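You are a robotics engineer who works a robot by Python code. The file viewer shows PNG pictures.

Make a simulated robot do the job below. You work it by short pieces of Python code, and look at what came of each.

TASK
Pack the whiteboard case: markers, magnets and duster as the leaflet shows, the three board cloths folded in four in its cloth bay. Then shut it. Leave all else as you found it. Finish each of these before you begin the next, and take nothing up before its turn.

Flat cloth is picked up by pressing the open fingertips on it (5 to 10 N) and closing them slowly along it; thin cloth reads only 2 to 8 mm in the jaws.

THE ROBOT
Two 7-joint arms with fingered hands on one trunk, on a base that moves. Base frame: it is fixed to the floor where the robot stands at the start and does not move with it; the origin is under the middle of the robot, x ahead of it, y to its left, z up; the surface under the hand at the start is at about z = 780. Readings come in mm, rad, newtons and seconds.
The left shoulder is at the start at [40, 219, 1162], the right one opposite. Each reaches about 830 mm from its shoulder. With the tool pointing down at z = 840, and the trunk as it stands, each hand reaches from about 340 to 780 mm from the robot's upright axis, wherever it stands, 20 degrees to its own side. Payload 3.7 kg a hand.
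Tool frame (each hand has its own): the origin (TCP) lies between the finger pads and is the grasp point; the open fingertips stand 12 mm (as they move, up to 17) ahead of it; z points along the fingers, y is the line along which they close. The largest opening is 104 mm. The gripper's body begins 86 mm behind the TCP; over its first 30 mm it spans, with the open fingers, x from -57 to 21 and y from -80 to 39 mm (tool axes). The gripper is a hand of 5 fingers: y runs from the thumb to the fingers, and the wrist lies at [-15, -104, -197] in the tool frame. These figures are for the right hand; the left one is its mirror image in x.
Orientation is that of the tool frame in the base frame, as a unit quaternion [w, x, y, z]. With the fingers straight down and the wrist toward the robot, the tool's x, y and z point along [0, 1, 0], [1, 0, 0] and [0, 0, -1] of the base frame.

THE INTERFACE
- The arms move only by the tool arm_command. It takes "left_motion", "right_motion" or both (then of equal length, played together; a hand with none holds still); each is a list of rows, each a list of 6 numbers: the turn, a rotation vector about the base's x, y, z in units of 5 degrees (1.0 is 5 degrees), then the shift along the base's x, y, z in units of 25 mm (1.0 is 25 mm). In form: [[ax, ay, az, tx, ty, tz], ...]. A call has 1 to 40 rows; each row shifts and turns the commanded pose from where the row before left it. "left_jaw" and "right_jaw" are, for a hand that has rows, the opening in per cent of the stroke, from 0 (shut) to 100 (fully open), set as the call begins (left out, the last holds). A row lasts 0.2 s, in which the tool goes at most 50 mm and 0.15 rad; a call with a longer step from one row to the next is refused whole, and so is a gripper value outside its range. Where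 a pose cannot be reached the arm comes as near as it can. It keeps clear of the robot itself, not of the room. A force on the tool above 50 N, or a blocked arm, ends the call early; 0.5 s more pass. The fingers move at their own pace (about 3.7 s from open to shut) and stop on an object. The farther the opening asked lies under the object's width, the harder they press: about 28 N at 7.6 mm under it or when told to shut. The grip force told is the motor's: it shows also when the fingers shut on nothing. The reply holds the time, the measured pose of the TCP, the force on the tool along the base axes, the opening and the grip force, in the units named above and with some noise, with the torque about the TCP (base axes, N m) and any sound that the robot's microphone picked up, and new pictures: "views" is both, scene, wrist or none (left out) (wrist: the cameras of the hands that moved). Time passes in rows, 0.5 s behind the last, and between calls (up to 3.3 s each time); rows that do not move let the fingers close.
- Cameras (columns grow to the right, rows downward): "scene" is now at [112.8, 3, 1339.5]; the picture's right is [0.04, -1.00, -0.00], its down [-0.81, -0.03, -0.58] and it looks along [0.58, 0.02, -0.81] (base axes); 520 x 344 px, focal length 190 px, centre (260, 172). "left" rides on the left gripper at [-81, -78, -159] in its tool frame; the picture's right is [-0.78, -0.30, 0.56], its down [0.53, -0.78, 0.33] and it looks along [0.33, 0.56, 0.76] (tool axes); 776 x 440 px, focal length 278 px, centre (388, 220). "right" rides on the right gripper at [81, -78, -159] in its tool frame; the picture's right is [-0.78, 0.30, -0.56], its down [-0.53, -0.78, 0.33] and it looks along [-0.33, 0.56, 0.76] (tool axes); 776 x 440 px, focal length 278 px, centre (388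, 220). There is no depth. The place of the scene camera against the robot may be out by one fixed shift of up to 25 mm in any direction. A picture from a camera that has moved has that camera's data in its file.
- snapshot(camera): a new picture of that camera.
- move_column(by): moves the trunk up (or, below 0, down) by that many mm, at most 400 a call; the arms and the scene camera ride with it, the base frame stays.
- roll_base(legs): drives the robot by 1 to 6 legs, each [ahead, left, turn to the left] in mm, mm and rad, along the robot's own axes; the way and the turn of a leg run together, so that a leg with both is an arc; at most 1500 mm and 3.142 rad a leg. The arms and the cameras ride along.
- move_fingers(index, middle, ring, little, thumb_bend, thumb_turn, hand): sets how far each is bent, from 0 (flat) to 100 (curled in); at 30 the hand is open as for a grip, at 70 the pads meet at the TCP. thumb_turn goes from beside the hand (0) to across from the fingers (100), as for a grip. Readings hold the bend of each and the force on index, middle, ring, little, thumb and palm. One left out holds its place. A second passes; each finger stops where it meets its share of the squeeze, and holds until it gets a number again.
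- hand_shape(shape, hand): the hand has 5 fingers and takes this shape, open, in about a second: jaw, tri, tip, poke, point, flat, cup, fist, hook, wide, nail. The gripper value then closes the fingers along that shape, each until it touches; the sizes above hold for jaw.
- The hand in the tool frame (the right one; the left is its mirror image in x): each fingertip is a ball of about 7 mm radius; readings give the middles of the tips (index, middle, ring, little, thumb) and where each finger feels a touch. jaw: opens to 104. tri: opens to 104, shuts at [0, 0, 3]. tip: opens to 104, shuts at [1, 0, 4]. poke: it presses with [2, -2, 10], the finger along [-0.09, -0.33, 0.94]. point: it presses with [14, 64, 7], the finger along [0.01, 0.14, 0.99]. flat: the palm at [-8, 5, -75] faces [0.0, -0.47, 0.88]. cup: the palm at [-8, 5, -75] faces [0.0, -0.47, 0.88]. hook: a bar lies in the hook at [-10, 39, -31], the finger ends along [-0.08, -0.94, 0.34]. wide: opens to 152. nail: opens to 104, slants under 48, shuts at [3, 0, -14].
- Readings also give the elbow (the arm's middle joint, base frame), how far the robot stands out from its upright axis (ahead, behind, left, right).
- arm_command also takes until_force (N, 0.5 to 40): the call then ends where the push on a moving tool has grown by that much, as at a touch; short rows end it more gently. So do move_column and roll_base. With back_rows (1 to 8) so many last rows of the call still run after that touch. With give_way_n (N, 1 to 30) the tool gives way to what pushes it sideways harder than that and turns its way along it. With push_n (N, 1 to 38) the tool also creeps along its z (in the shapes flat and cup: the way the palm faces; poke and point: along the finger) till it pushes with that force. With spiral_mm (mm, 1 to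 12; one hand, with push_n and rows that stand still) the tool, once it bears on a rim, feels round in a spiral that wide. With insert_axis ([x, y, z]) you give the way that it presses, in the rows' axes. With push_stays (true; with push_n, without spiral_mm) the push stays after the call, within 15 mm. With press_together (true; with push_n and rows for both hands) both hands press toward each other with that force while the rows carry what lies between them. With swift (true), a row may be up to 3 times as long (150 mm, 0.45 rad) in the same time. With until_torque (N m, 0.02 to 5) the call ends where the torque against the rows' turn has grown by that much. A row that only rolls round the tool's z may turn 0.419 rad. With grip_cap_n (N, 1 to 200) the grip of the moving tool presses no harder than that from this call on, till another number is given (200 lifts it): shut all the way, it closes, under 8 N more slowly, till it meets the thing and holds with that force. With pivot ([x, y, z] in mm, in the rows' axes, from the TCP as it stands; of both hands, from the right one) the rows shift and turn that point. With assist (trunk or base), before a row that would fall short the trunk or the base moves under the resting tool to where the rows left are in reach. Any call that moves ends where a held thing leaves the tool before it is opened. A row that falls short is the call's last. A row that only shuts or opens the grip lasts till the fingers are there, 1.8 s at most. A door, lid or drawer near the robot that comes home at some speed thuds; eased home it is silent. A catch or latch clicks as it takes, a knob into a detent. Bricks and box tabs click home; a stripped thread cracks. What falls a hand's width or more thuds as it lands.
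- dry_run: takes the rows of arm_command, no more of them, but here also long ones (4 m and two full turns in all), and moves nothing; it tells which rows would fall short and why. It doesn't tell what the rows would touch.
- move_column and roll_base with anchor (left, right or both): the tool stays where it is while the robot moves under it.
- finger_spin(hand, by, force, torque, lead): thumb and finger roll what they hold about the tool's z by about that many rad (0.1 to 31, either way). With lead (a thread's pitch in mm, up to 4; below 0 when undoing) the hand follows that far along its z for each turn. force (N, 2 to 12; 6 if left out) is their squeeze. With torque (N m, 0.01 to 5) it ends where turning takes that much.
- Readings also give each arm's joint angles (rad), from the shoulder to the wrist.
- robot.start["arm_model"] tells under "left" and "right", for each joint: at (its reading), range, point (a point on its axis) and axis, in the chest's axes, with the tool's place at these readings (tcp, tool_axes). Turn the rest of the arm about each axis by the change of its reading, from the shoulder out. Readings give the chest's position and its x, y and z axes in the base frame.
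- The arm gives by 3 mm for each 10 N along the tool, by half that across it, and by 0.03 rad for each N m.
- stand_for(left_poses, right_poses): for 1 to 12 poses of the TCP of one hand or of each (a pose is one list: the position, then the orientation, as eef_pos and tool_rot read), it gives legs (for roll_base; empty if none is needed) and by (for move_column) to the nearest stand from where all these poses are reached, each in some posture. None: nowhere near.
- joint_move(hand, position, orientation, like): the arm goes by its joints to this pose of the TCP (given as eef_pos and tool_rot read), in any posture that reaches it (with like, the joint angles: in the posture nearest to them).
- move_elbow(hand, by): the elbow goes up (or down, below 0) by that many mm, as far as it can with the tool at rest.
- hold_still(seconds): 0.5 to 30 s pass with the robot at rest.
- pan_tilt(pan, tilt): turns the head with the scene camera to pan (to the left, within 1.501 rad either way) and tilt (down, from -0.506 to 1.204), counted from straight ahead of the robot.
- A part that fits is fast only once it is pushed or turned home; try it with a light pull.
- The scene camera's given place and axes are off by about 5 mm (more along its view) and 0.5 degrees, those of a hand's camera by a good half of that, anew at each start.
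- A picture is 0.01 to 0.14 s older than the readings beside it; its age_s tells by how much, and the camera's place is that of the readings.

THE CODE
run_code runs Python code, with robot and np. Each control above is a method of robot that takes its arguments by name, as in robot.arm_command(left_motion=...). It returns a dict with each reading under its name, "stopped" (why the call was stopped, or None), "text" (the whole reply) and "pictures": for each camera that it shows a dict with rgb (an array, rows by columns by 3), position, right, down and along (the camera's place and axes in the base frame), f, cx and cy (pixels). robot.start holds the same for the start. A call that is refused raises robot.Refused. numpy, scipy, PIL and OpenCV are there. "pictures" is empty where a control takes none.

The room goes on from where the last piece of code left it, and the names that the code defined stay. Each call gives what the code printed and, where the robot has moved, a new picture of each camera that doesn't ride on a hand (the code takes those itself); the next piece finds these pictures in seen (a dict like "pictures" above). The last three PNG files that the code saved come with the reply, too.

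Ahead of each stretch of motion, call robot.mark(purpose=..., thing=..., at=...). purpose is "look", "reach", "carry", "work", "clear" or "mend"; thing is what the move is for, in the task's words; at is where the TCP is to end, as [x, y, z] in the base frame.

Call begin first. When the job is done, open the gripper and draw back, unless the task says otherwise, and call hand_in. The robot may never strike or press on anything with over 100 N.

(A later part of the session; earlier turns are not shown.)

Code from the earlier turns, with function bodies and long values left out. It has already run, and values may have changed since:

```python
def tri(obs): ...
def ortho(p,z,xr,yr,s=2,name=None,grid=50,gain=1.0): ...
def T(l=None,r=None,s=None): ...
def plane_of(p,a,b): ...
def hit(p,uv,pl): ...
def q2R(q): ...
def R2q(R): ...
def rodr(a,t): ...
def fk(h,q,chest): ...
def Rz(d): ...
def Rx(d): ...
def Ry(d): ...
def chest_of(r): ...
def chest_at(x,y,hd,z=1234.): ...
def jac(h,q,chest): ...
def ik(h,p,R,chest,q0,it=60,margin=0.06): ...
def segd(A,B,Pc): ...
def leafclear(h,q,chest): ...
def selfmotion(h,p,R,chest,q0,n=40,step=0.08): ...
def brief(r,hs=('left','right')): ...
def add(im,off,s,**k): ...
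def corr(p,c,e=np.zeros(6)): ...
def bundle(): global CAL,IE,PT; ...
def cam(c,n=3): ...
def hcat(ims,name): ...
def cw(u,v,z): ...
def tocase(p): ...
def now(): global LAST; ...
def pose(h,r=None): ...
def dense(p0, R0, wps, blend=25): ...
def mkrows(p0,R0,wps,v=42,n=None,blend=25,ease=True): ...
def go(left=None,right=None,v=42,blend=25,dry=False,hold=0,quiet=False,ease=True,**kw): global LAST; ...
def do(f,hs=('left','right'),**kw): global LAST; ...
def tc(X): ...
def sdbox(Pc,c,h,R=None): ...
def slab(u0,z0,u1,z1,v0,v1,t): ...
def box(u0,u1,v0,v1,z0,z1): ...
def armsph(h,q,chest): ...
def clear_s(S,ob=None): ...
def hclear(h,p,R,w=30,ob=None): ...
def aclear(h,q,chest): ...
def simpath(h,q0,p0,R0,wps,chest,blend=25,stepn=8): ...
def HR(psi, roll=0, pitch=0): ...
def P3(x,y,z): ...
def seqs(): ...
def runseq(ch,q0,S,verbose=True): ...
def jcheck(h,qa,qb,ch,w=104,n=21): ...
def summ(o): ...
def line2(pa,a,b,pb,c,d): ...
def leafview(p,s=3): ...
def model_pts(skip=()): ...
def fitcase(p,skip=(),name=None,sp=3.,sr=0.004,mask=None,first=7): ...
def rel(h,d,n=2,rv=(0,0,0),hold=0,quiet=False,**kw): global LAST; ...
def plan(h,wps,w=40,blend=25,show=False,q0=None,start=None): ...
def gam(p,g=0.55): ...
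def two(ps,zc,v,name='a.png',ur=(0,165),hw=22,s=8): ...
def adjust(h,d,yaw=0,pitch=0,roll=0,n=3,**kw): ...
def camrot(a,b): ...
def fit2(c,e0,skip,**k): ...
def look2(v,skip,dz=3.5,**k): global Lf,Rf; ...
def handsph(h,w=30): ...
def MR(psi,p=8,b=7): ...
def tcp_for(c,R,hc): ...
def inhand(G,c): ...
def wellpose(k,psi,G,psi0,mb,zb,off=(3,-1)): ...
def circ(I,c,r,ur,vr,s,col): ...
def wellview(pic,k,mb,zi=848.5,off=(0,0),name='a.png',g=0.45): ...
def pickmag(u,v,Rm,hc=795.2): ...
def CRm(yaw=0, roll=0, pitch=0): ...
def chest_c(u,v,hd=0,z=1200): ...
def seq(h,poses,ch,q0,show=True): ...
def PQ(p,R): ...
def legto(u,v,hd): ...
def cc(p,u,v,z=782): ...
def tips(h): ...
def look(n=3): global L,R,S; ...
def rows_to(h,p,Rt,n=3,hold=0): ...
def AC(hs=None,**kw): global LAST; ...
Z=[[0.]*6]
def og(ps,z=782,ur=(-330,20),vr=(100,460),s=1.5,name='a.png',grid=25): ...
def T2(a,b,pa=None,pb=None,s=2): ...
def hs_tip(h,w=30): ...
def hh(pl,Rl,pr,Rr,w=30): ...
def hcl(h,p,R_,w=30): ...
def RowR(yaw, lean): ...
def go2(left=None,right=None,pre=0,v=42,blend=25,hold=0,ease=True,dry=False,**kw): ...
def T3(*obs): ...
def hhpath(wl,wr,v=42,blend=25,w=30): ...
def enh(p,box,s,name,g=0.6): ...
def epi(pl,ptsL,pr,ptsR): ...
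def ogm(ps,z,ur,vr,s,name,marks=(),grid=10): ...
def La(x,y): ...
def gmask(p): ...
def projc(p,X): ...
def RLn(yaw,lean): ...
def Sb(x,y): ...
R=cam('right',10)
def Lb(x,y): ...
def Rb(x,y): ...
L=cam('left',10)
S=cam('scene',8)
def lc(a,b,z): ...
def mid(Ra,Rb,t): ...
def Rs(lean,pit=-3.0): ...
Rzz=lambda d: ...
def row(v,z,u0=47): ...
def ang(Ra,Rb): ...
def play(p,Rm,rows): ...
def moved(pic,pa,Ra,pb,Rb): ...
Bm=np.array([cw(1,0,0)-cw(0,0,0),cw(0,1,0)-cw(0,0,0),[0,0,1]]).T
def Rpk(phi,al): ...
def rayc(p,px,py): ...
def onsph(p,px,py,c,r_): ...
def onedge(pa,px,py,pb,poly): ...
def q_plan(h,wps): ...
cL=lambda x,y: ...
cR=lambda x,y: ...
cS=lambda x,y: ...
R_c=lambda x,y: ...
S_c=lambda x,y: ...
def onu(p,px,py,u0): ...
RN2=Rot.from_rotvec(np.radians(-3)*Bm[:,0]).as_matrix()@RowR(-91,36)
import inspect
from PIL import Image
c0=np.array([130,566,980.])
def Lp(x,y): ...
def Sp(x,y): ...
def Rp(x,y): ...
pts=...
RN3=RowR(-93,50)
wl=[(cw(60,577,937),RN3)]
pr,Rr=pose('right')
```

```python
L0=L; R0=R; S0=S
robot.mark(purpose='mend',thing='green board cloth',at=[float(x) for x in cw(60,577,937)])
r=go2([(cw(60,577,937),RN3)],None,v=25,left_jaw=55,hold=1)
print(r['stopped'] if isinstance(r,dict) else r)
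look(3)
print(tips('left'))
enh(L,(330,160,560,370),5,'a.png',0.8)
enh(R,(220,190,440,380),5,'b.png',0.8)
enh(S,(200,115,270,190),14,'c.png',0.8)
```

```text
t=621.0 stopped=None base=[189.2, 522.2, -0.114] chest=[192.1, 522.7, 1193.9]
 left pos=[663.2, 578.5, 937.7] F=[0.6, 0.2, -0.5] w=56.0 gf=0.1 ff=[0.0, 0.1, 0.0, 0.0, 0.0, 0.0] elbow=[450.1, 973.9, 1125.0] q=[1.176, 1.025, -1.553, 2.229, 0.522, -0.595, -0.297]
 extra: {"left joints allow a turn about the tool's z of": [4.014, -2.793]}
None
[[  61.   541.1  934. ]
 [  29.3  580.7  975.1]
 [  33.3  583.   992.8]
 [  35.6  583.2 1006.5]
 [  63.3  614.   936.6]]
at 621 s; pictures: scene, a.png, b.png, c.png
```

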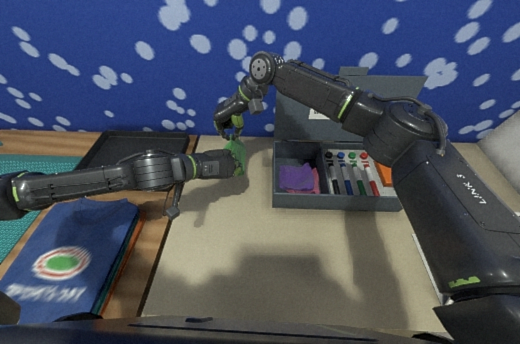

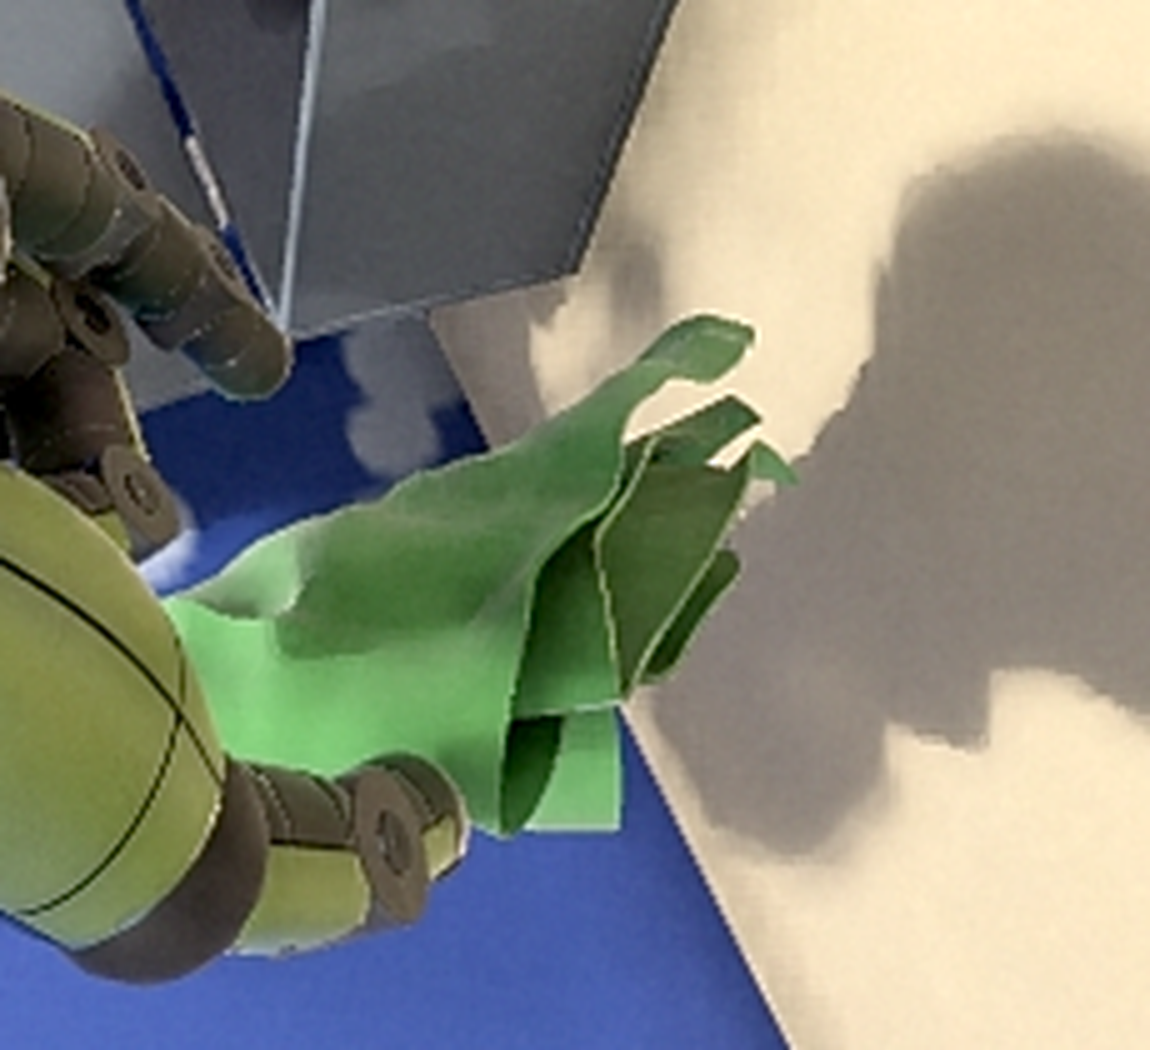

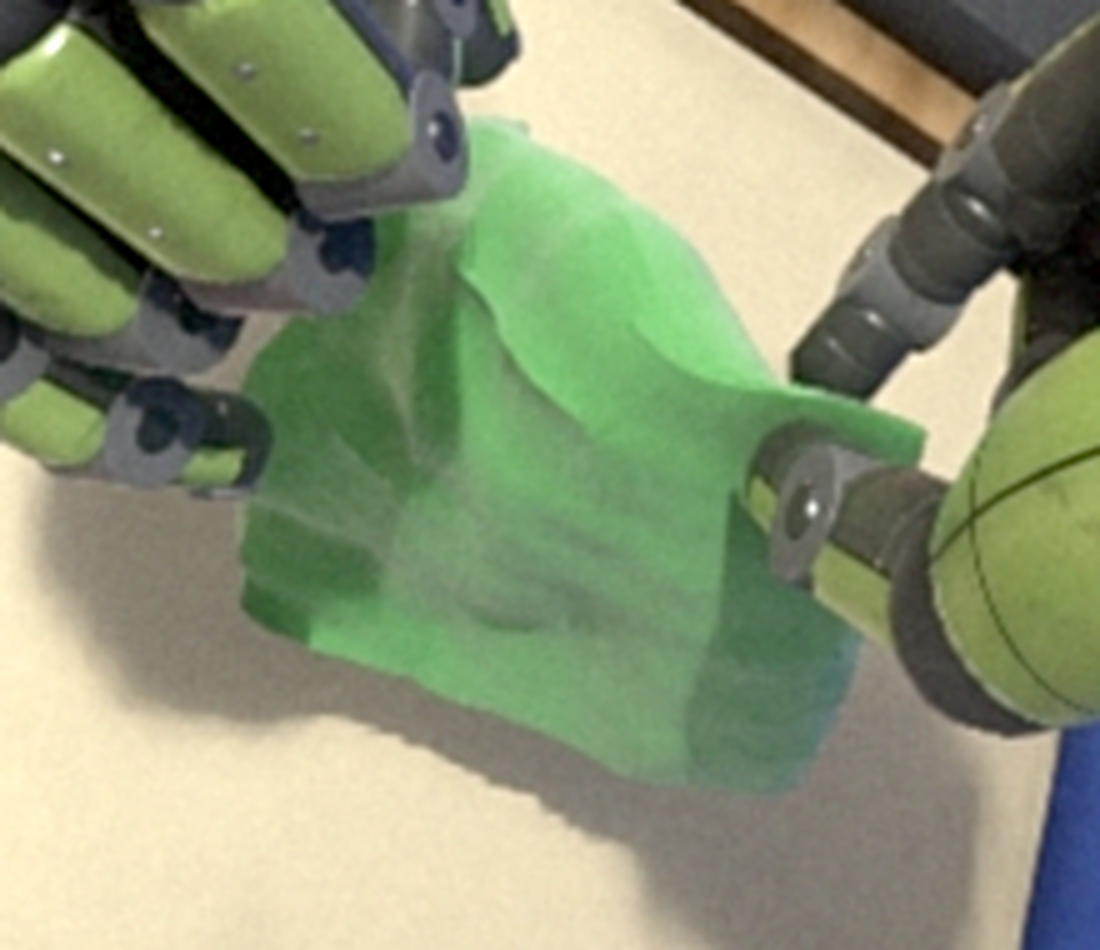

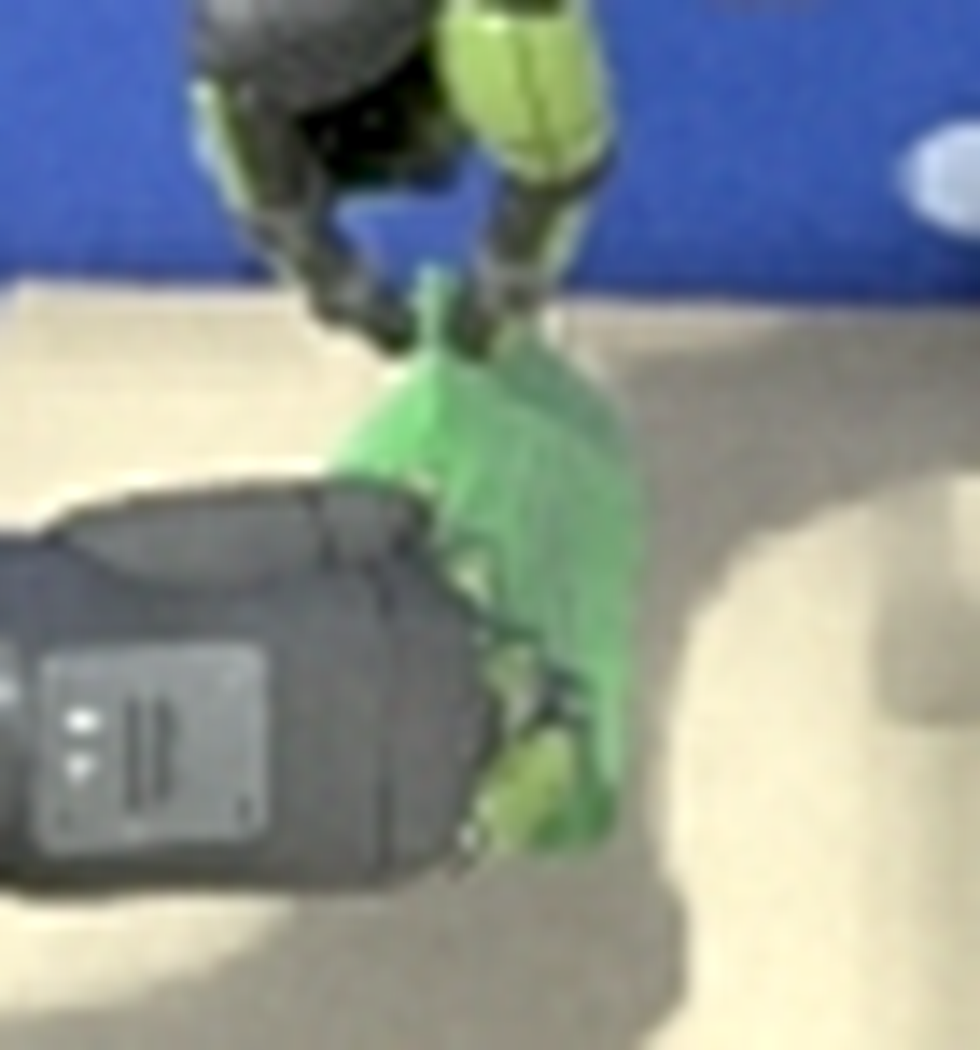

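```python
from PIL import ImageDraw
def Lp(x,y): return (L,330+x/5,160+y/5)
def Rp(x,y): return (R,220+x/5,190+y/5)
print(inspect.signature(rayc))
P={'oc':(505,835),'o2':(512,710),'o3':(530,590),'o4':(610,500),'o5':(640,410),'o6':(710,380),'o7':(750,335),'ic':(625,700),'i2':(595,540),'i3':(655,440),'iR':(760,415),'iL':(797,483),'oL':(738,560),'oL2':(660,680),'oL3':(560,720)}
enh(R,(220,190,440,380),5,'b.png',0.8)
im=Image.open('b.png').convert('RGB'); d=ImageDraw.Draw(im)
cols=['red','yellow','cyan','magenta','white','orange','blue']
for i,(k,(x,y)) in enumerate(P.items()):
    if k not in ('oc','o2','o3','o4','o5','o6','o7','ic'): continue
    o=Lp(x,y); q=[]
    for u in range(40,131,10):
        X=onu(o[0],o[1],o[2],u); pp=projc(R,cw(*X)); a=((pp[0]-220)*5,(pp[1]-190)*5); q.append(a)
        d.ellipse([a[0]-3,a[1]-3,a[0]+3,a[1]+3],fill=cols[i%7])
        if u in (40,70,100): d.text((a[0]+4,a[1]),f'{k}{u}',fill=cols[i%7])
    d.line(q,fill=cols[i%7])
    print(k,[(np.round(onu(o[0],o[1],o[2],u),0).tolist(),int(np.linalg.norm(onu(o[0],o[1],o[2],u)-c0))) for u in (50,70,90,110)])
t=tips('left')
for i in (0,4):
    pp=projc(R,cw(*t[i])); a=((pp[0]-220)*5,(pp[1]-190)*5); d.ellipse([a[0]-6,a[1]-6,a[0]+6,a[1]+6],outline='red'); print(a, (np.array(projc(L,cw(*t[i])))-[330,160])*5)
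im.save('b.png')
```

```text
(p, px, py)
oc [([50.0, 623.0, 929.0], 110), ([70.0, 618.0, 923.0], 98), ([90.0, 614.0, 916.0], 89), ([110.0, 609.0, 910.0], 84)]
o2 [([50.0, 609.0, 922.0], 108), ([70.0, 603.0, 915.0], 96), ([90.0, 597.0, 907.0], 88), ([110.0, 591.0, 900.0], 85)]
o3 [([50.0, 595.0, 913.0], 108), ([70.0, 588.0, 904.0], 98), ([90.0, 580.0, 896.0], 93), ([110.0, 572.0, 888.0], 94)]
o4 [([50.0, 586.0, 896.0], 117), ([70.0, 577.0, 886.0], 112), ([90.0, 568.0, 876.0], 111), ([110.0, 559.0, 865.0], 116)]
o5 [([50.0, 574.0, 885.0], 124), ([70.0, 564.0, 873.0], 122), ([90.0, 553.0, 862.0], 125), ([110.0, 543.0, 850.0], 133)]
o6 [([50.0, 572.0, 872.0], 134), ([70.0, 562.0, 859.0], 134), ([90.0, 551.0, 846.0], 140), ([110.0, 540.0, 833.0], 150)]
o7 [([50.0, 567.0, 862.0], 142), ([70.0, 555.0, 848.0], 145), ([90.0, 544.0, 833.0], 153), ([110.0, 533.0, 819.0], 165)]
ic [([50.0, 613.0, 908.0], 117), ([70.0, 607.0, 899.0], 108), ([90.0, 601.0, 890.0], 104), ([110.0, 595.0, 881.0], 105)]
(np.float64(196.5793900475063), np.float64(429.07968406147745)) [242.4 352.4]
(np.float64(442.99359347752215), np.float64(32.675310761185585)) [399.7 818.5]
at 621 s; pictures: b.png
```

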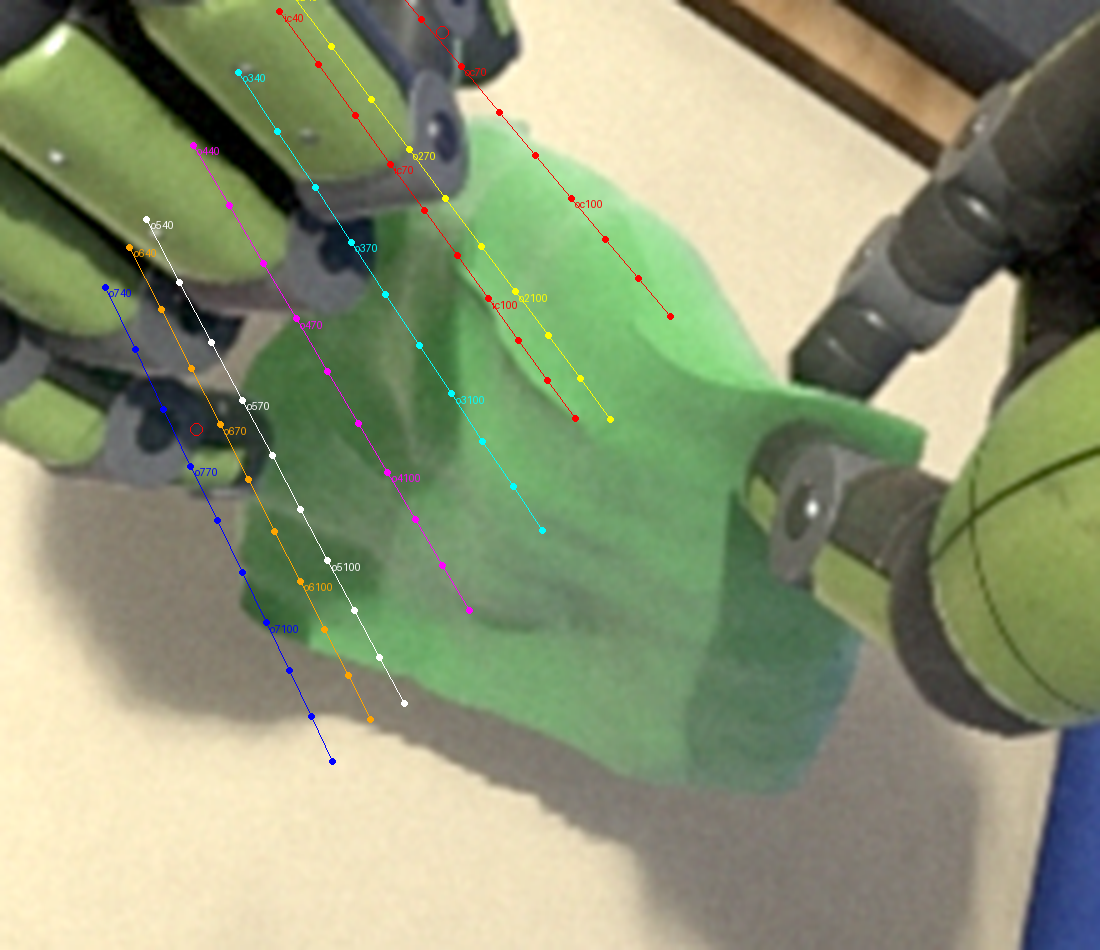

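```python
def Ryz(y,z):
    y=np.array(y,float); y/=np.linalg.norm(y); z=np.array(z,float); z-=y*(z@y); z/=np.linalg.norm(z)
    return Bm@np.column_stack([np.cross(y,z),y,z])
for nm,(y,z) in {'a':((-0.42,-0.89,0.15),(0.62,-0.40,-0.67)),'b':((-0.42,-0.89,0.1),(0.72,-0.40,-0.57)),'c':((-0.5,-0.85,0.1),(0.66,-0.45,-0.6)),'d':((-0.35,-0.93,0.08),(0.7,-0.30,-0.62))}.items():
    Rt=Ryz(y,z); zt=(Bm.T@Rt)[:,2]
    Pf=np.array([91,586,921.]); Pp=Pf-26*zt
    print(nm,np.round(Pp),hh(cw(*Pf),Rt,pr,Rr,60))
    plan('left',[(cw(*Pp),Rt),(cw(*Pf),Rt)])
for ln in (14,20,25,30):
    print(ln,[hh(cw(130-dd,566,983-dz),RowR(-91,ln),pr,Rr,10)[0] for dd,dz in ((68,0),(68,8),(72,0),(72,8))])
```

```text
a [ 75. 597. 938.] (19.6, 21, 16)
left fail 0 arm (254.1, 'wallB', 17) hand (124.0, 'lwall', 15) @0/19 lim 0.01 j3 jump 0.36 min|q6| 0.05 q [1.87, 0.78, -2.52, 1.76, 0.61, 0.48, -0.15] elbow [ 505.  924. 1247.]
b [ 72. 596. 936.] (28.3, 21, 16)
left fail 0 arm (271.4, 'wallB', 17) hand (124.0, 'lwall', 15) @0/18 lim 0.01 j3 jump 0.18 min|q6| 0.04 q [1.84, 0.81, -2.52, 1.82, 0.88, 0.45, -0.56] elbow [ 500.  933. 1239.]
c [ 74. 598. 937.] (25.1, 21, 16)
left fail 0 arm (254.0, 'wallB', 17) hand (124.0, 'lwall', 15) @0/21 lim 0.01 j3 jump 0.25 min|q6| 0.07 q [1.85, 0.79, -2.52, 1.74, 0.61, 0.53, -0.29] elbow [ 505.  926. 1241.]
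d [ 73. 594. 937.] (26.1, 21, 16)
left fail 0 arm (275.7, 'wallB', 17) hand (124.0, 'lwall', 15) @0/16 lim 0.01 j3 jump 0.27 min|q6| 0.03 q [1.88, 0.8, -2.53, 1.87, 0.99, 0.33, -0.57] elbow [ 501.  930. 1249.]
14 [10.1, 8.8, 13.9, 12.6]
20 [18.0, 17.4, 21.4, 21.3]
25 [21.2, 24.6, 24.8, 27.9]
30 [24.9, 27.9, 28.6, 31.3]
at 621 s; pictures: none, as the robot has not moved
```

```python
for yaw,ln in ((-100,45),(-106,45),(-112,45),(-106,36),(-112,36),(-118,36),(-106,55)):
    Rt=RowR(yaw,ln); A=Bm.T@Rt; zt=A[:,2]
    Pf=np.array([90,581,921.]); Pp=np.array([76,594,935.])
    print(yaw,ln,np.round(A[:,1],2),np.round(zt,2),hh(cw(*Pf),Rt,pr,Rr,60))
    plan('left',[(cw(*Pp),Rt),(cw(*Pf),Rt)])
```

```text
-100 45 [-0.1 -1.  -0.1] [ 0.7 -0.  -0.7] (31.1, 19, 13)
left fail 0 arm (274.9, 'front', 19) hand (115.6, 'lwall', 15) @8/9 lim 0.30 j4 jump 0.09 min|q6| 0.52 q [1.38, 0.93, -1.72, 2.03, 0.93, -0.52, -0.62] elbow [ 481.  956. 1152.]
-106 45 [-0.2 -1.  -0.2] [ 0.7 -0.  -0.7] (31.5, 19, 13)
left fail 0 arm (276.4, 'lwall', 19) hand (114.0, 'lwall', 15) @11/12 lim 0.30 j4 jump 0.07 min|q6| 0.55 q [1.45, 0.91, -1.78, 2.01, 1.06, -0.55, -0.77] elbow [ 488.  950. 1164.]
-112 45 [-0.3 -0.9 -0.3] [ 0.7 -0.  -0.7] (32.7, 19, 13)
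left fail 0 arm (277.1, 'front', 19) hand (112.9, 'lwall', 15) @14/15 lim 0.30 j4 jump 0.06 min|q6| 0.57 q [1.5, 0.88, -1.81, 1.99, 1.16, -0.58, -0.91] elbow [ 495.  943. 1174.]
-106 36 [-0.2 -1.  -0.2] [ 0.6 -0.  -0.8] (24.4, 19, 13)
left fail 0 arm (264.4, 'wallB', 17) hand (115.9, 'lwall', 15) @14/15 lim 0.30 j4 jump 0.09 min|q6| 0.56 q [1.51, 0.87, -1.79, 1.91, 1.42, -0.61, -0.97] elbow [ 498.  939. 1176.]
-112 36 [-0.3 -0.9 -0.2] [ 0.6 -0.  -0.8] (25.6, 19, 13)
left fail 0 arm (256.9, 'wallB', 17) hand (114.9, 'lwall', 15) @16/17 lim 0.30 j4 jump 0.08 min|q6| 0.56 q [1.54, 0.84, -1.8, 1.89, 1.5, -0.66, -1.11] elbow [ 504.  933. 1182.]
-118 36 [-0.4 -0.9 -0.3] [ 0.6 -0.  -0.8] (25.1, 11, 16)
left fail 0 arm (249.6, 'wallB', 17) hand (114.6, 'lwall', 15) @19/20 lim 0.30 j4 jump 0.07 min|q6| 0.56 q [1.56, 0.81, -1.81, 1.86, 1.57, -0.72, -1.23] elbow [ 510.  925. 1187.]
-106 55 [-0.2 -1.  -0.2] [ 0.8 -0.  -0.6] (39.8, 19, 13)
left fail 0 arm (266.5, 'lwall', 19) hand (111.8, 'lwall', 15) @11/12 lim 0.30 j4 jump 0.04 min|q6| 0.54 q [1.3, 0.95, -1.69, 2.09, 0.64, -0.54, -0.59] elbow [ 474.  959. 1137.]
at 621 s; pictures: none, as the robot has not moved
```

```python
RN4=Ryz((-0.26,-0.96,0.0),(0.70,-0.17,-0.69))
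Pf=np.array([93,581,917.]); Pp=np.array([76,594,935.])
print(hh(cw(*Pf),RN4,pr,Rr,60), hh(cw(*Pf),RN4,pr,Rr,5))
wl=[(cw(*Pp),RN4),(cw(*Pf),RN4)]
plan('left',wl)
```

```text
(25.6, 21, 16) (20.5, 21, 16)
left fail 0 arm (282.5, 'lwall', 19) hand (120.8, 'lwall', 17) @11/12 lim 0.30 j4 jump 0.25 min|q6| 0.17 q [1.58, 0.94, -2.03, 1.93, 1.65, -0.17, -1.31] elbow [ 483.  957. 1187.]
at 621 s; pictures: none, as the robot has not moved
```

```python
RN4=Ryz((-0.24,-0.97,-0.05),(0.70,-0.11,-0.70))
wl=[(cw(*Pp),RN4),(cw(*Pf),RN4)]
plan('left',wl)
robot.mark(purpose='reach',thing='green board cloth',at=[float(x) for x in cw(*Pf)])
r=go2(wl,None,v=12,blend=10,hold=1)
look(3)
print(tips('left'))
enh(L,(300,160,530,370),5,'a.png',0.8)
enh(R,(220,190,440,380),5,'b.png',0.8)
enh(S,(200,115,270,190),14,'c.png',0.8)
```

```text
left fail 0 arm (282.5, 'lwall', 19) hand (119.0, 'lwall', 27) @10/12 lim 0.30 j4 jump 0.15 min|q6| 0.28 q [1.53, 0.94, -1.93, 1.95, 1.35, -0.28, -1.03] elbow [ 482.  957. 1177.]
t=623.3 stopped=None base=[189.2, 522.2, -0.114] chest=[192.7, 522.5, 1193.6]
 left pos=[698.3, 578.5, 916.4] F=[0.2, 0.4, -0.3] w=56.0 gf=0.1 ff=[0.0, 0.0, 0.0, 0.0, 0.0, 0.0] elbow=[481.1, 956.0, 1181.2] q=[1.541, 0.942, -1.95, 1.96, 1.302, -0.269, -0.974]
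 extra: {"left joints allow a turn about the tool's z of": [3.665, -2.094]}
[[ 88.5 545.5 912. ]
 [ 68.5 589.3 956.2]
 [ 74.3 590.2 973.6]
 [ 77.6 589.5 987. ]
 [105.3 616.5 915.5]]
at 624 s; pictures: scene, a.png, b.png, c.png
```

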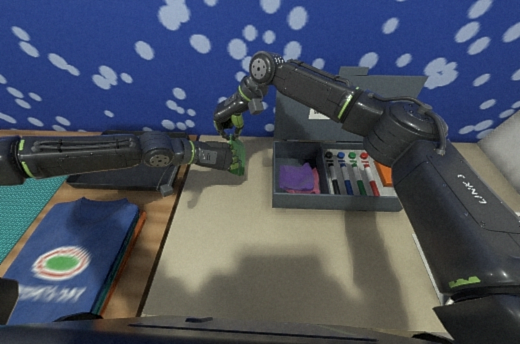

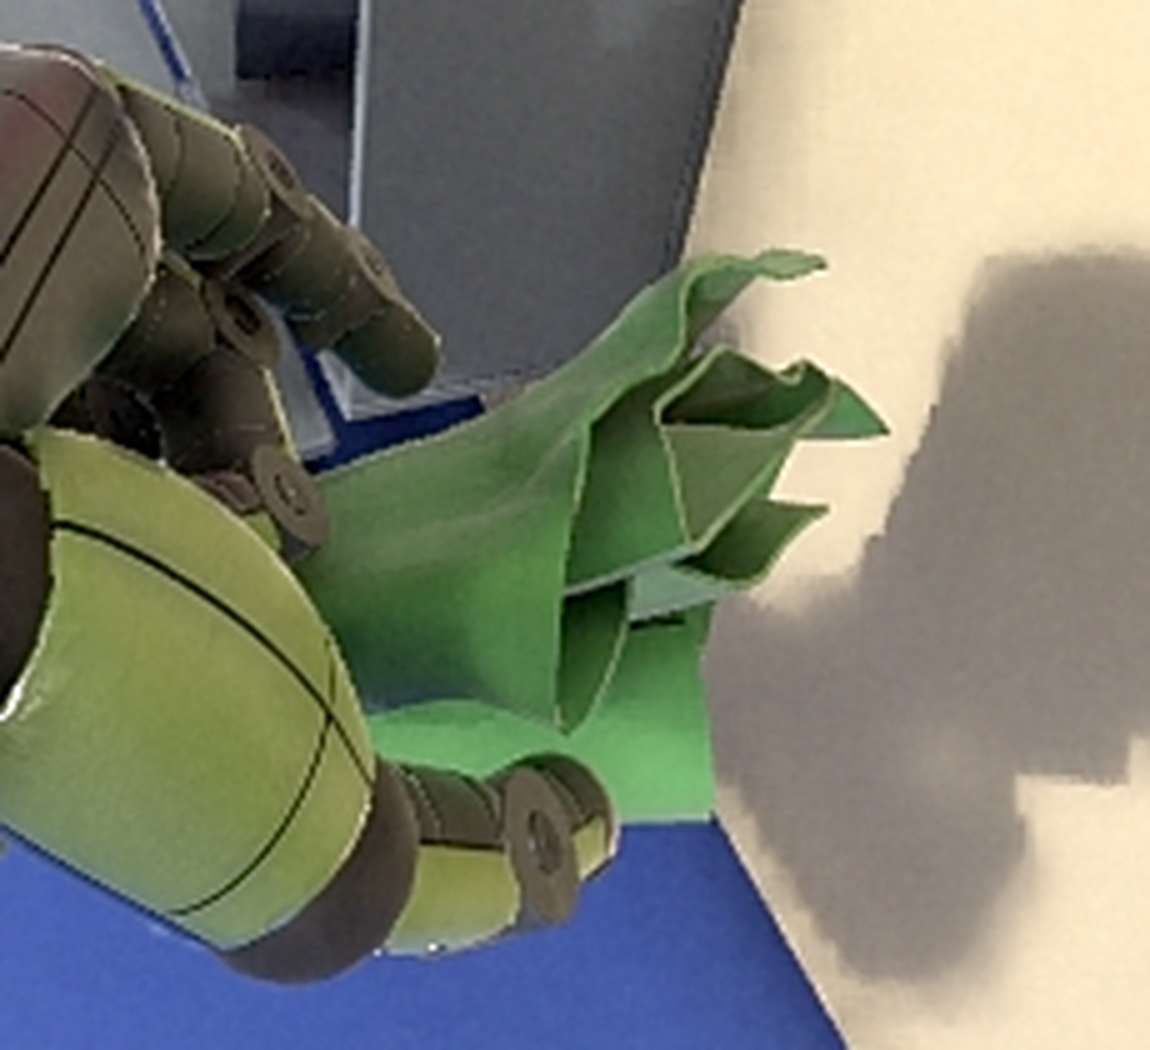

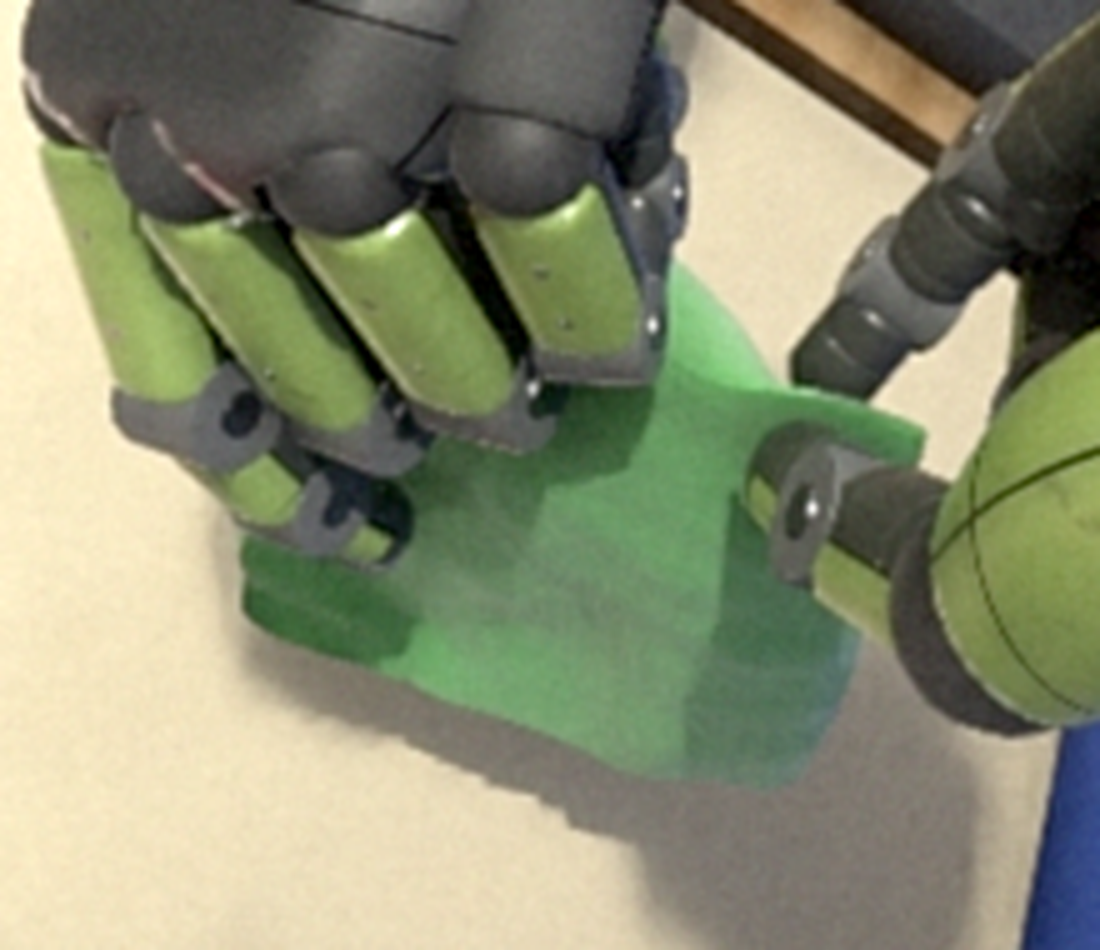

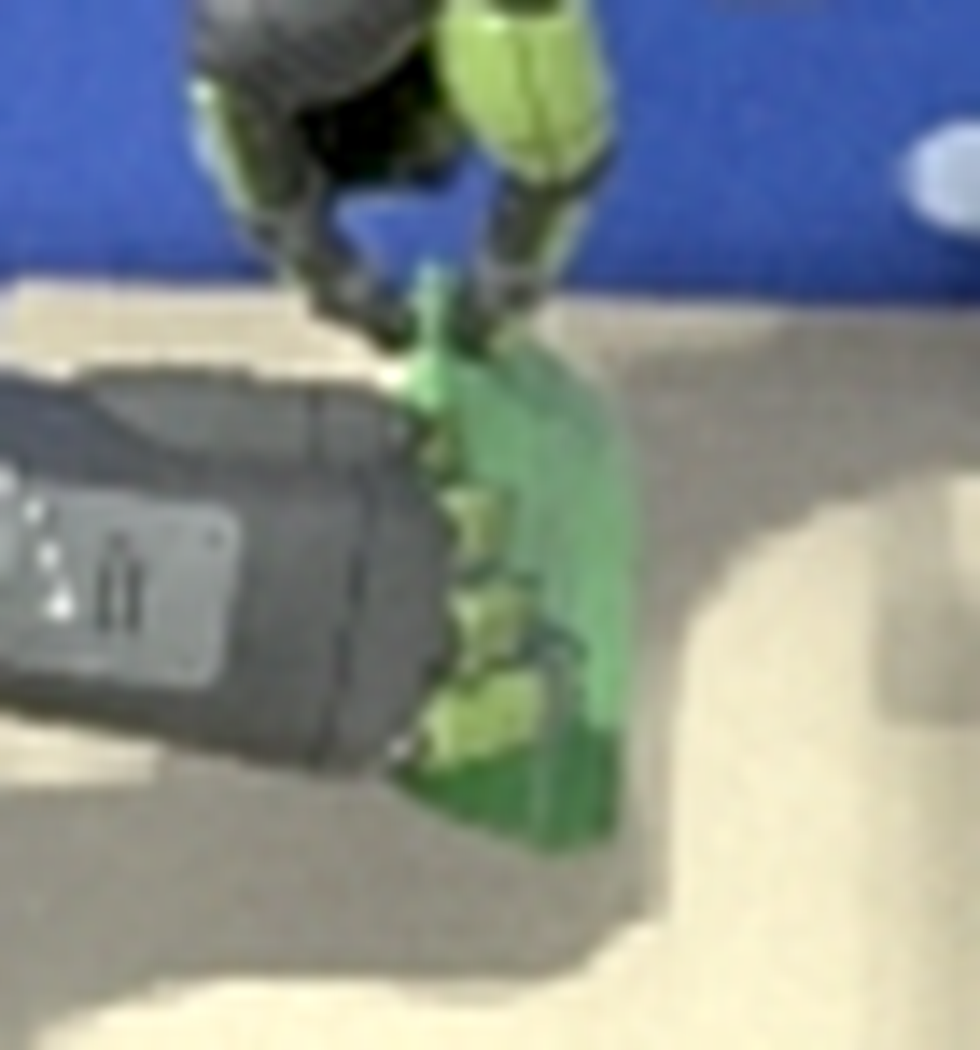

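```python
robot.mark(purpose='work',thing='green board cloth',at=[float(x) for x in cw(*Pf)])
r=AC(left_motion=Z*12,left_jaw=0,grip_cap_n=6)
look(3)
print(tips('left'))
enh(L,(300,160,530,370),5,'a.png',0.8)
enh(R,(220,190,440,380),5,'b.png',0.8)
enh(S,(200,115,270,190),14,'c.png',0.8)
```

```text
t=629.2 stopped=None base=[189.2, 522.2, -0.114] chest=[192.5, 522.6, 1193.6]
 left pos=[698.0, 578.6, 916.7] F=[0.4, 0.4, -0.2] w=0.0 gf=6.0 ff=[0.0, 0.1, 0.0, 0.1, 0.0, 0.0] elbow=[481.1, 956.0, 1181.2] q=[1.541, 0.942, -1.95, 1.96, 1.3, -0.269, -0.972]
 extra: {'left_mean force': [0.31, 0.41, -0.29], 'right_mean force': [-0.4, 0.09, -0.23], "left joints allow a turn about the tool's z of": [3.665, -2.094]}
[[ 94.9 575.  913. ]
 [ 59.9 588.6 964.9]
 [ 66.5 588.5 981.3]
 [ 71.9 588.6 991.9]
 [ 99.7 590.2 915. ]]
at 629 s; pictures: scene, a.png, b.png, c.png
```

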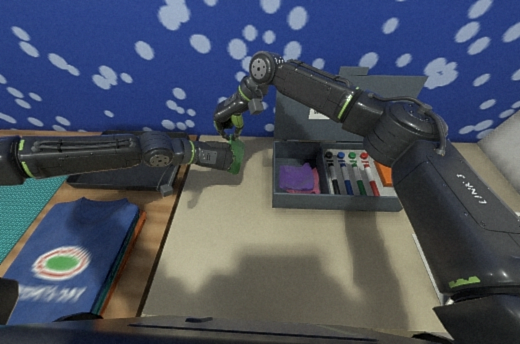

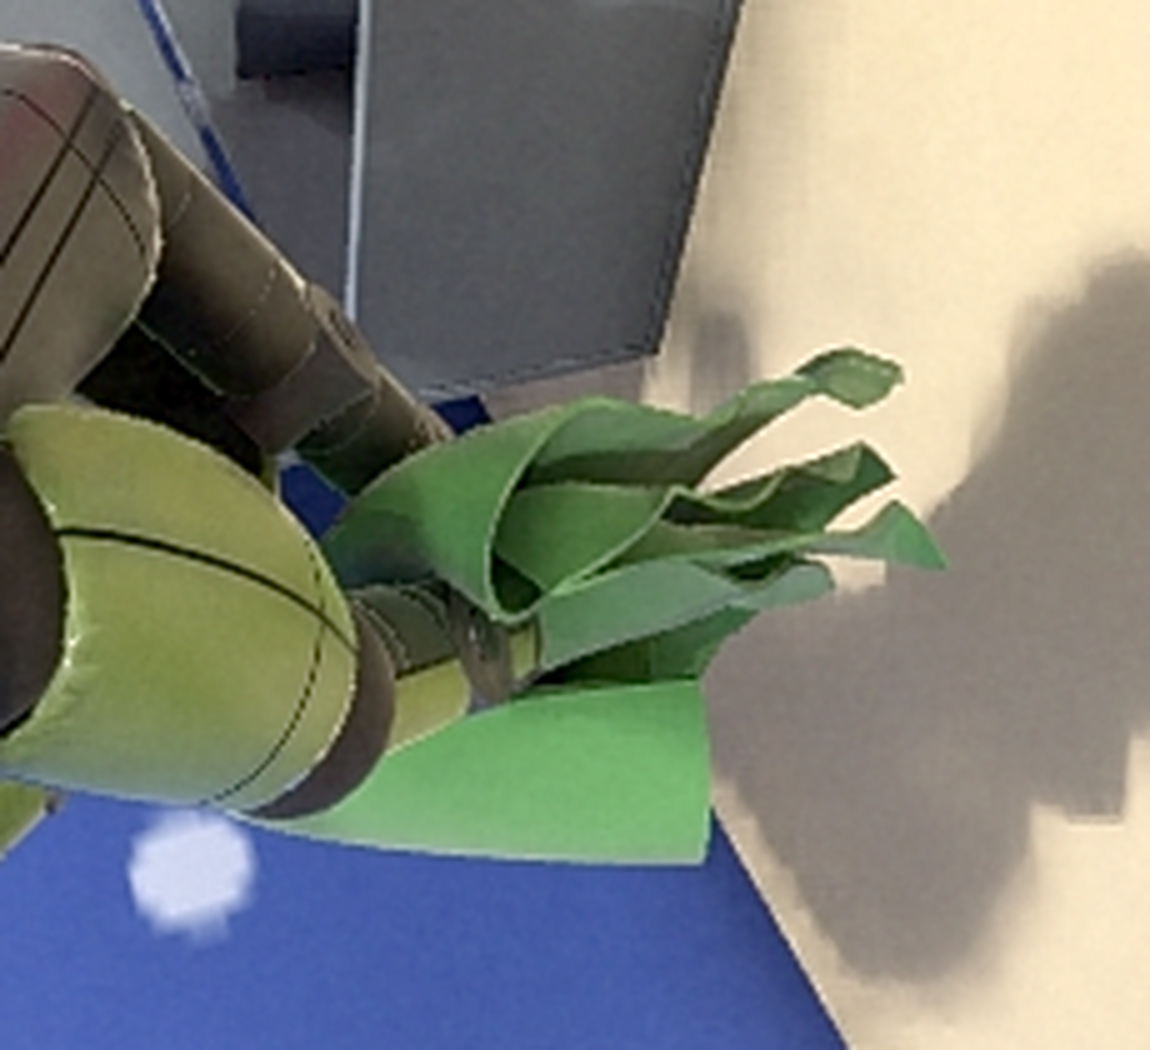

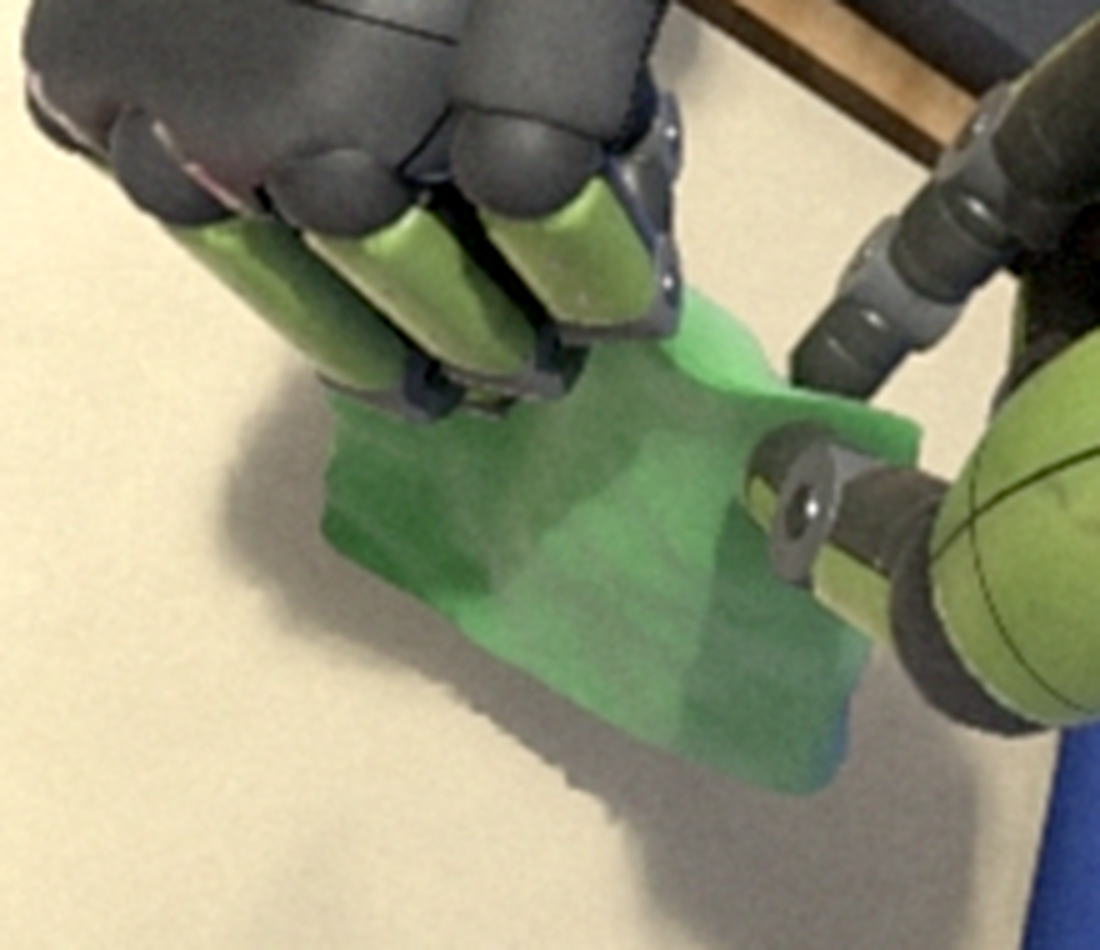

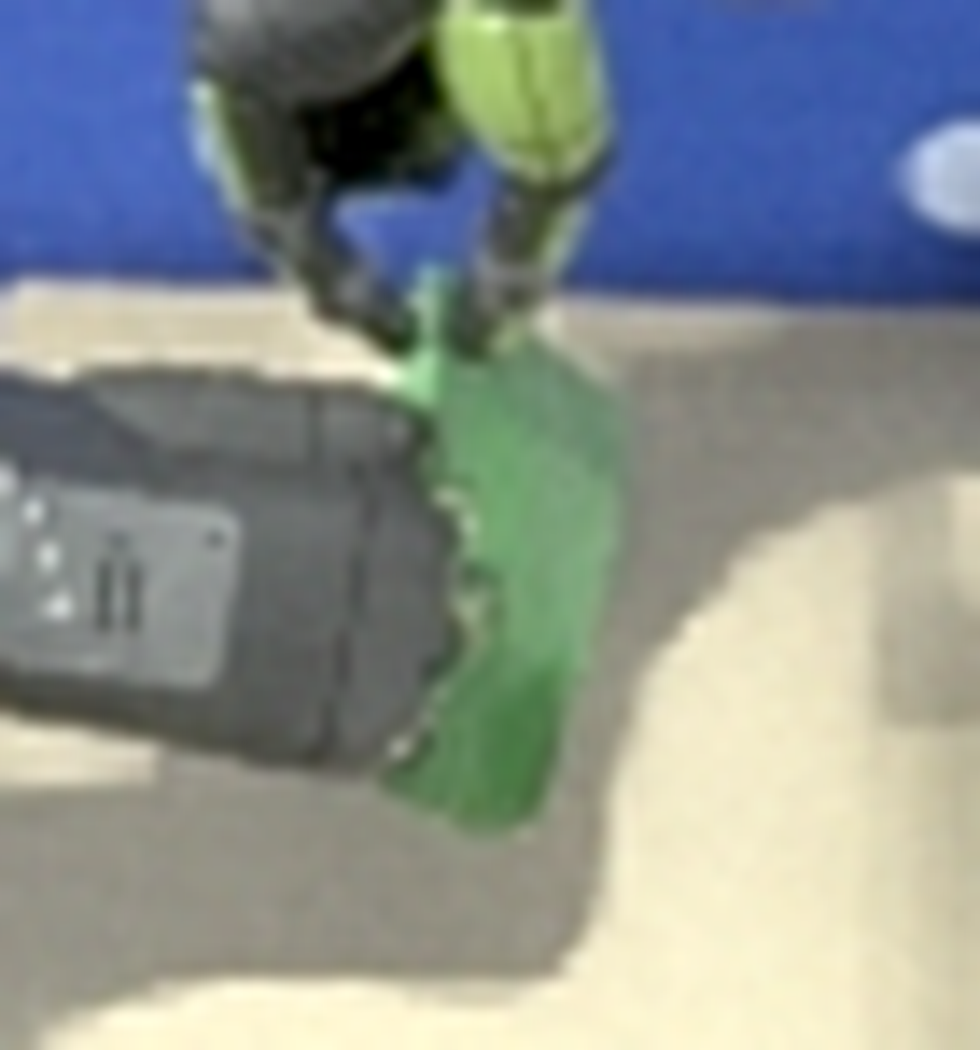

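```python
RN5=RowR(-91,18)
wl=[(cw(77,576,927),mid(RN4,RN5,0.3)),(cw(61,570,948),mid(RN4,RN5,0.65)),(cw(53.5,564,973),RN5)]
plan('left',wl)
print([hh(p,Rm,pr,Rr,5)[0] for p,Rm in wl])
robot.mark(purpose='work',thing='green board cloth',at=[float(x) for x in wl[-1][0]])
r=go2(wl,None,v=14,blend=10,hold=2)
look(3)
print(tips('left'))
enh(L,(330,160,600,400),4.4,'a.png',0.8)
enh(R,(220,170,440,380),5,'b.png',0.8)
enh(S,(200,115,270,190),14,'c.png',0.8)
```

```text
left fail 0 arm (265.2, 'wallB', 17) hand (118.8, 'lwall', 27) @0/19 lim 0.51 j4 jump 0.03 min|q6| 0.26 q [1.73, 0.85, -1.87, 1.95, 1.72, -0.67, -0.67] elbow [ 501.  935. 1223.]
[27.0, 32.3, 22.1]
t=632.5 stopped=None base=[189.1, 522.2, -0.114] chest=[192.8, 522.3, 1195.4]
 left pos=[655.6, 566.8, 973.0] F=[1.3, 0.4, -0.7] w=0.0 gf=6.0 ff=[0.1, 0.1, 0.0, 0.1, 0.0, 0.1] elbow=[497.9, 935.0, 1225.9] q=[1.73, 0.857, -1.866, 1.963, 1.717, -0.674, -0.675]
 extra: {'left_mean force': [1.34, 0.51, -0.81], 'right_mean force': [-1.43, -0.01, 0.42], "left joints allow a turn about the tool's z of": [1.745, -2.793]}
[[  53.   560.8  968.6]
 [  44.4  566.2 1031.8]
 [  57.7  568.2 1043.3]
 [  67.3  569.8 1050.3]
 [  54.   575.1  969.6]]
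at 633 s; pictures: scene, a.png, b.png, c.png
```

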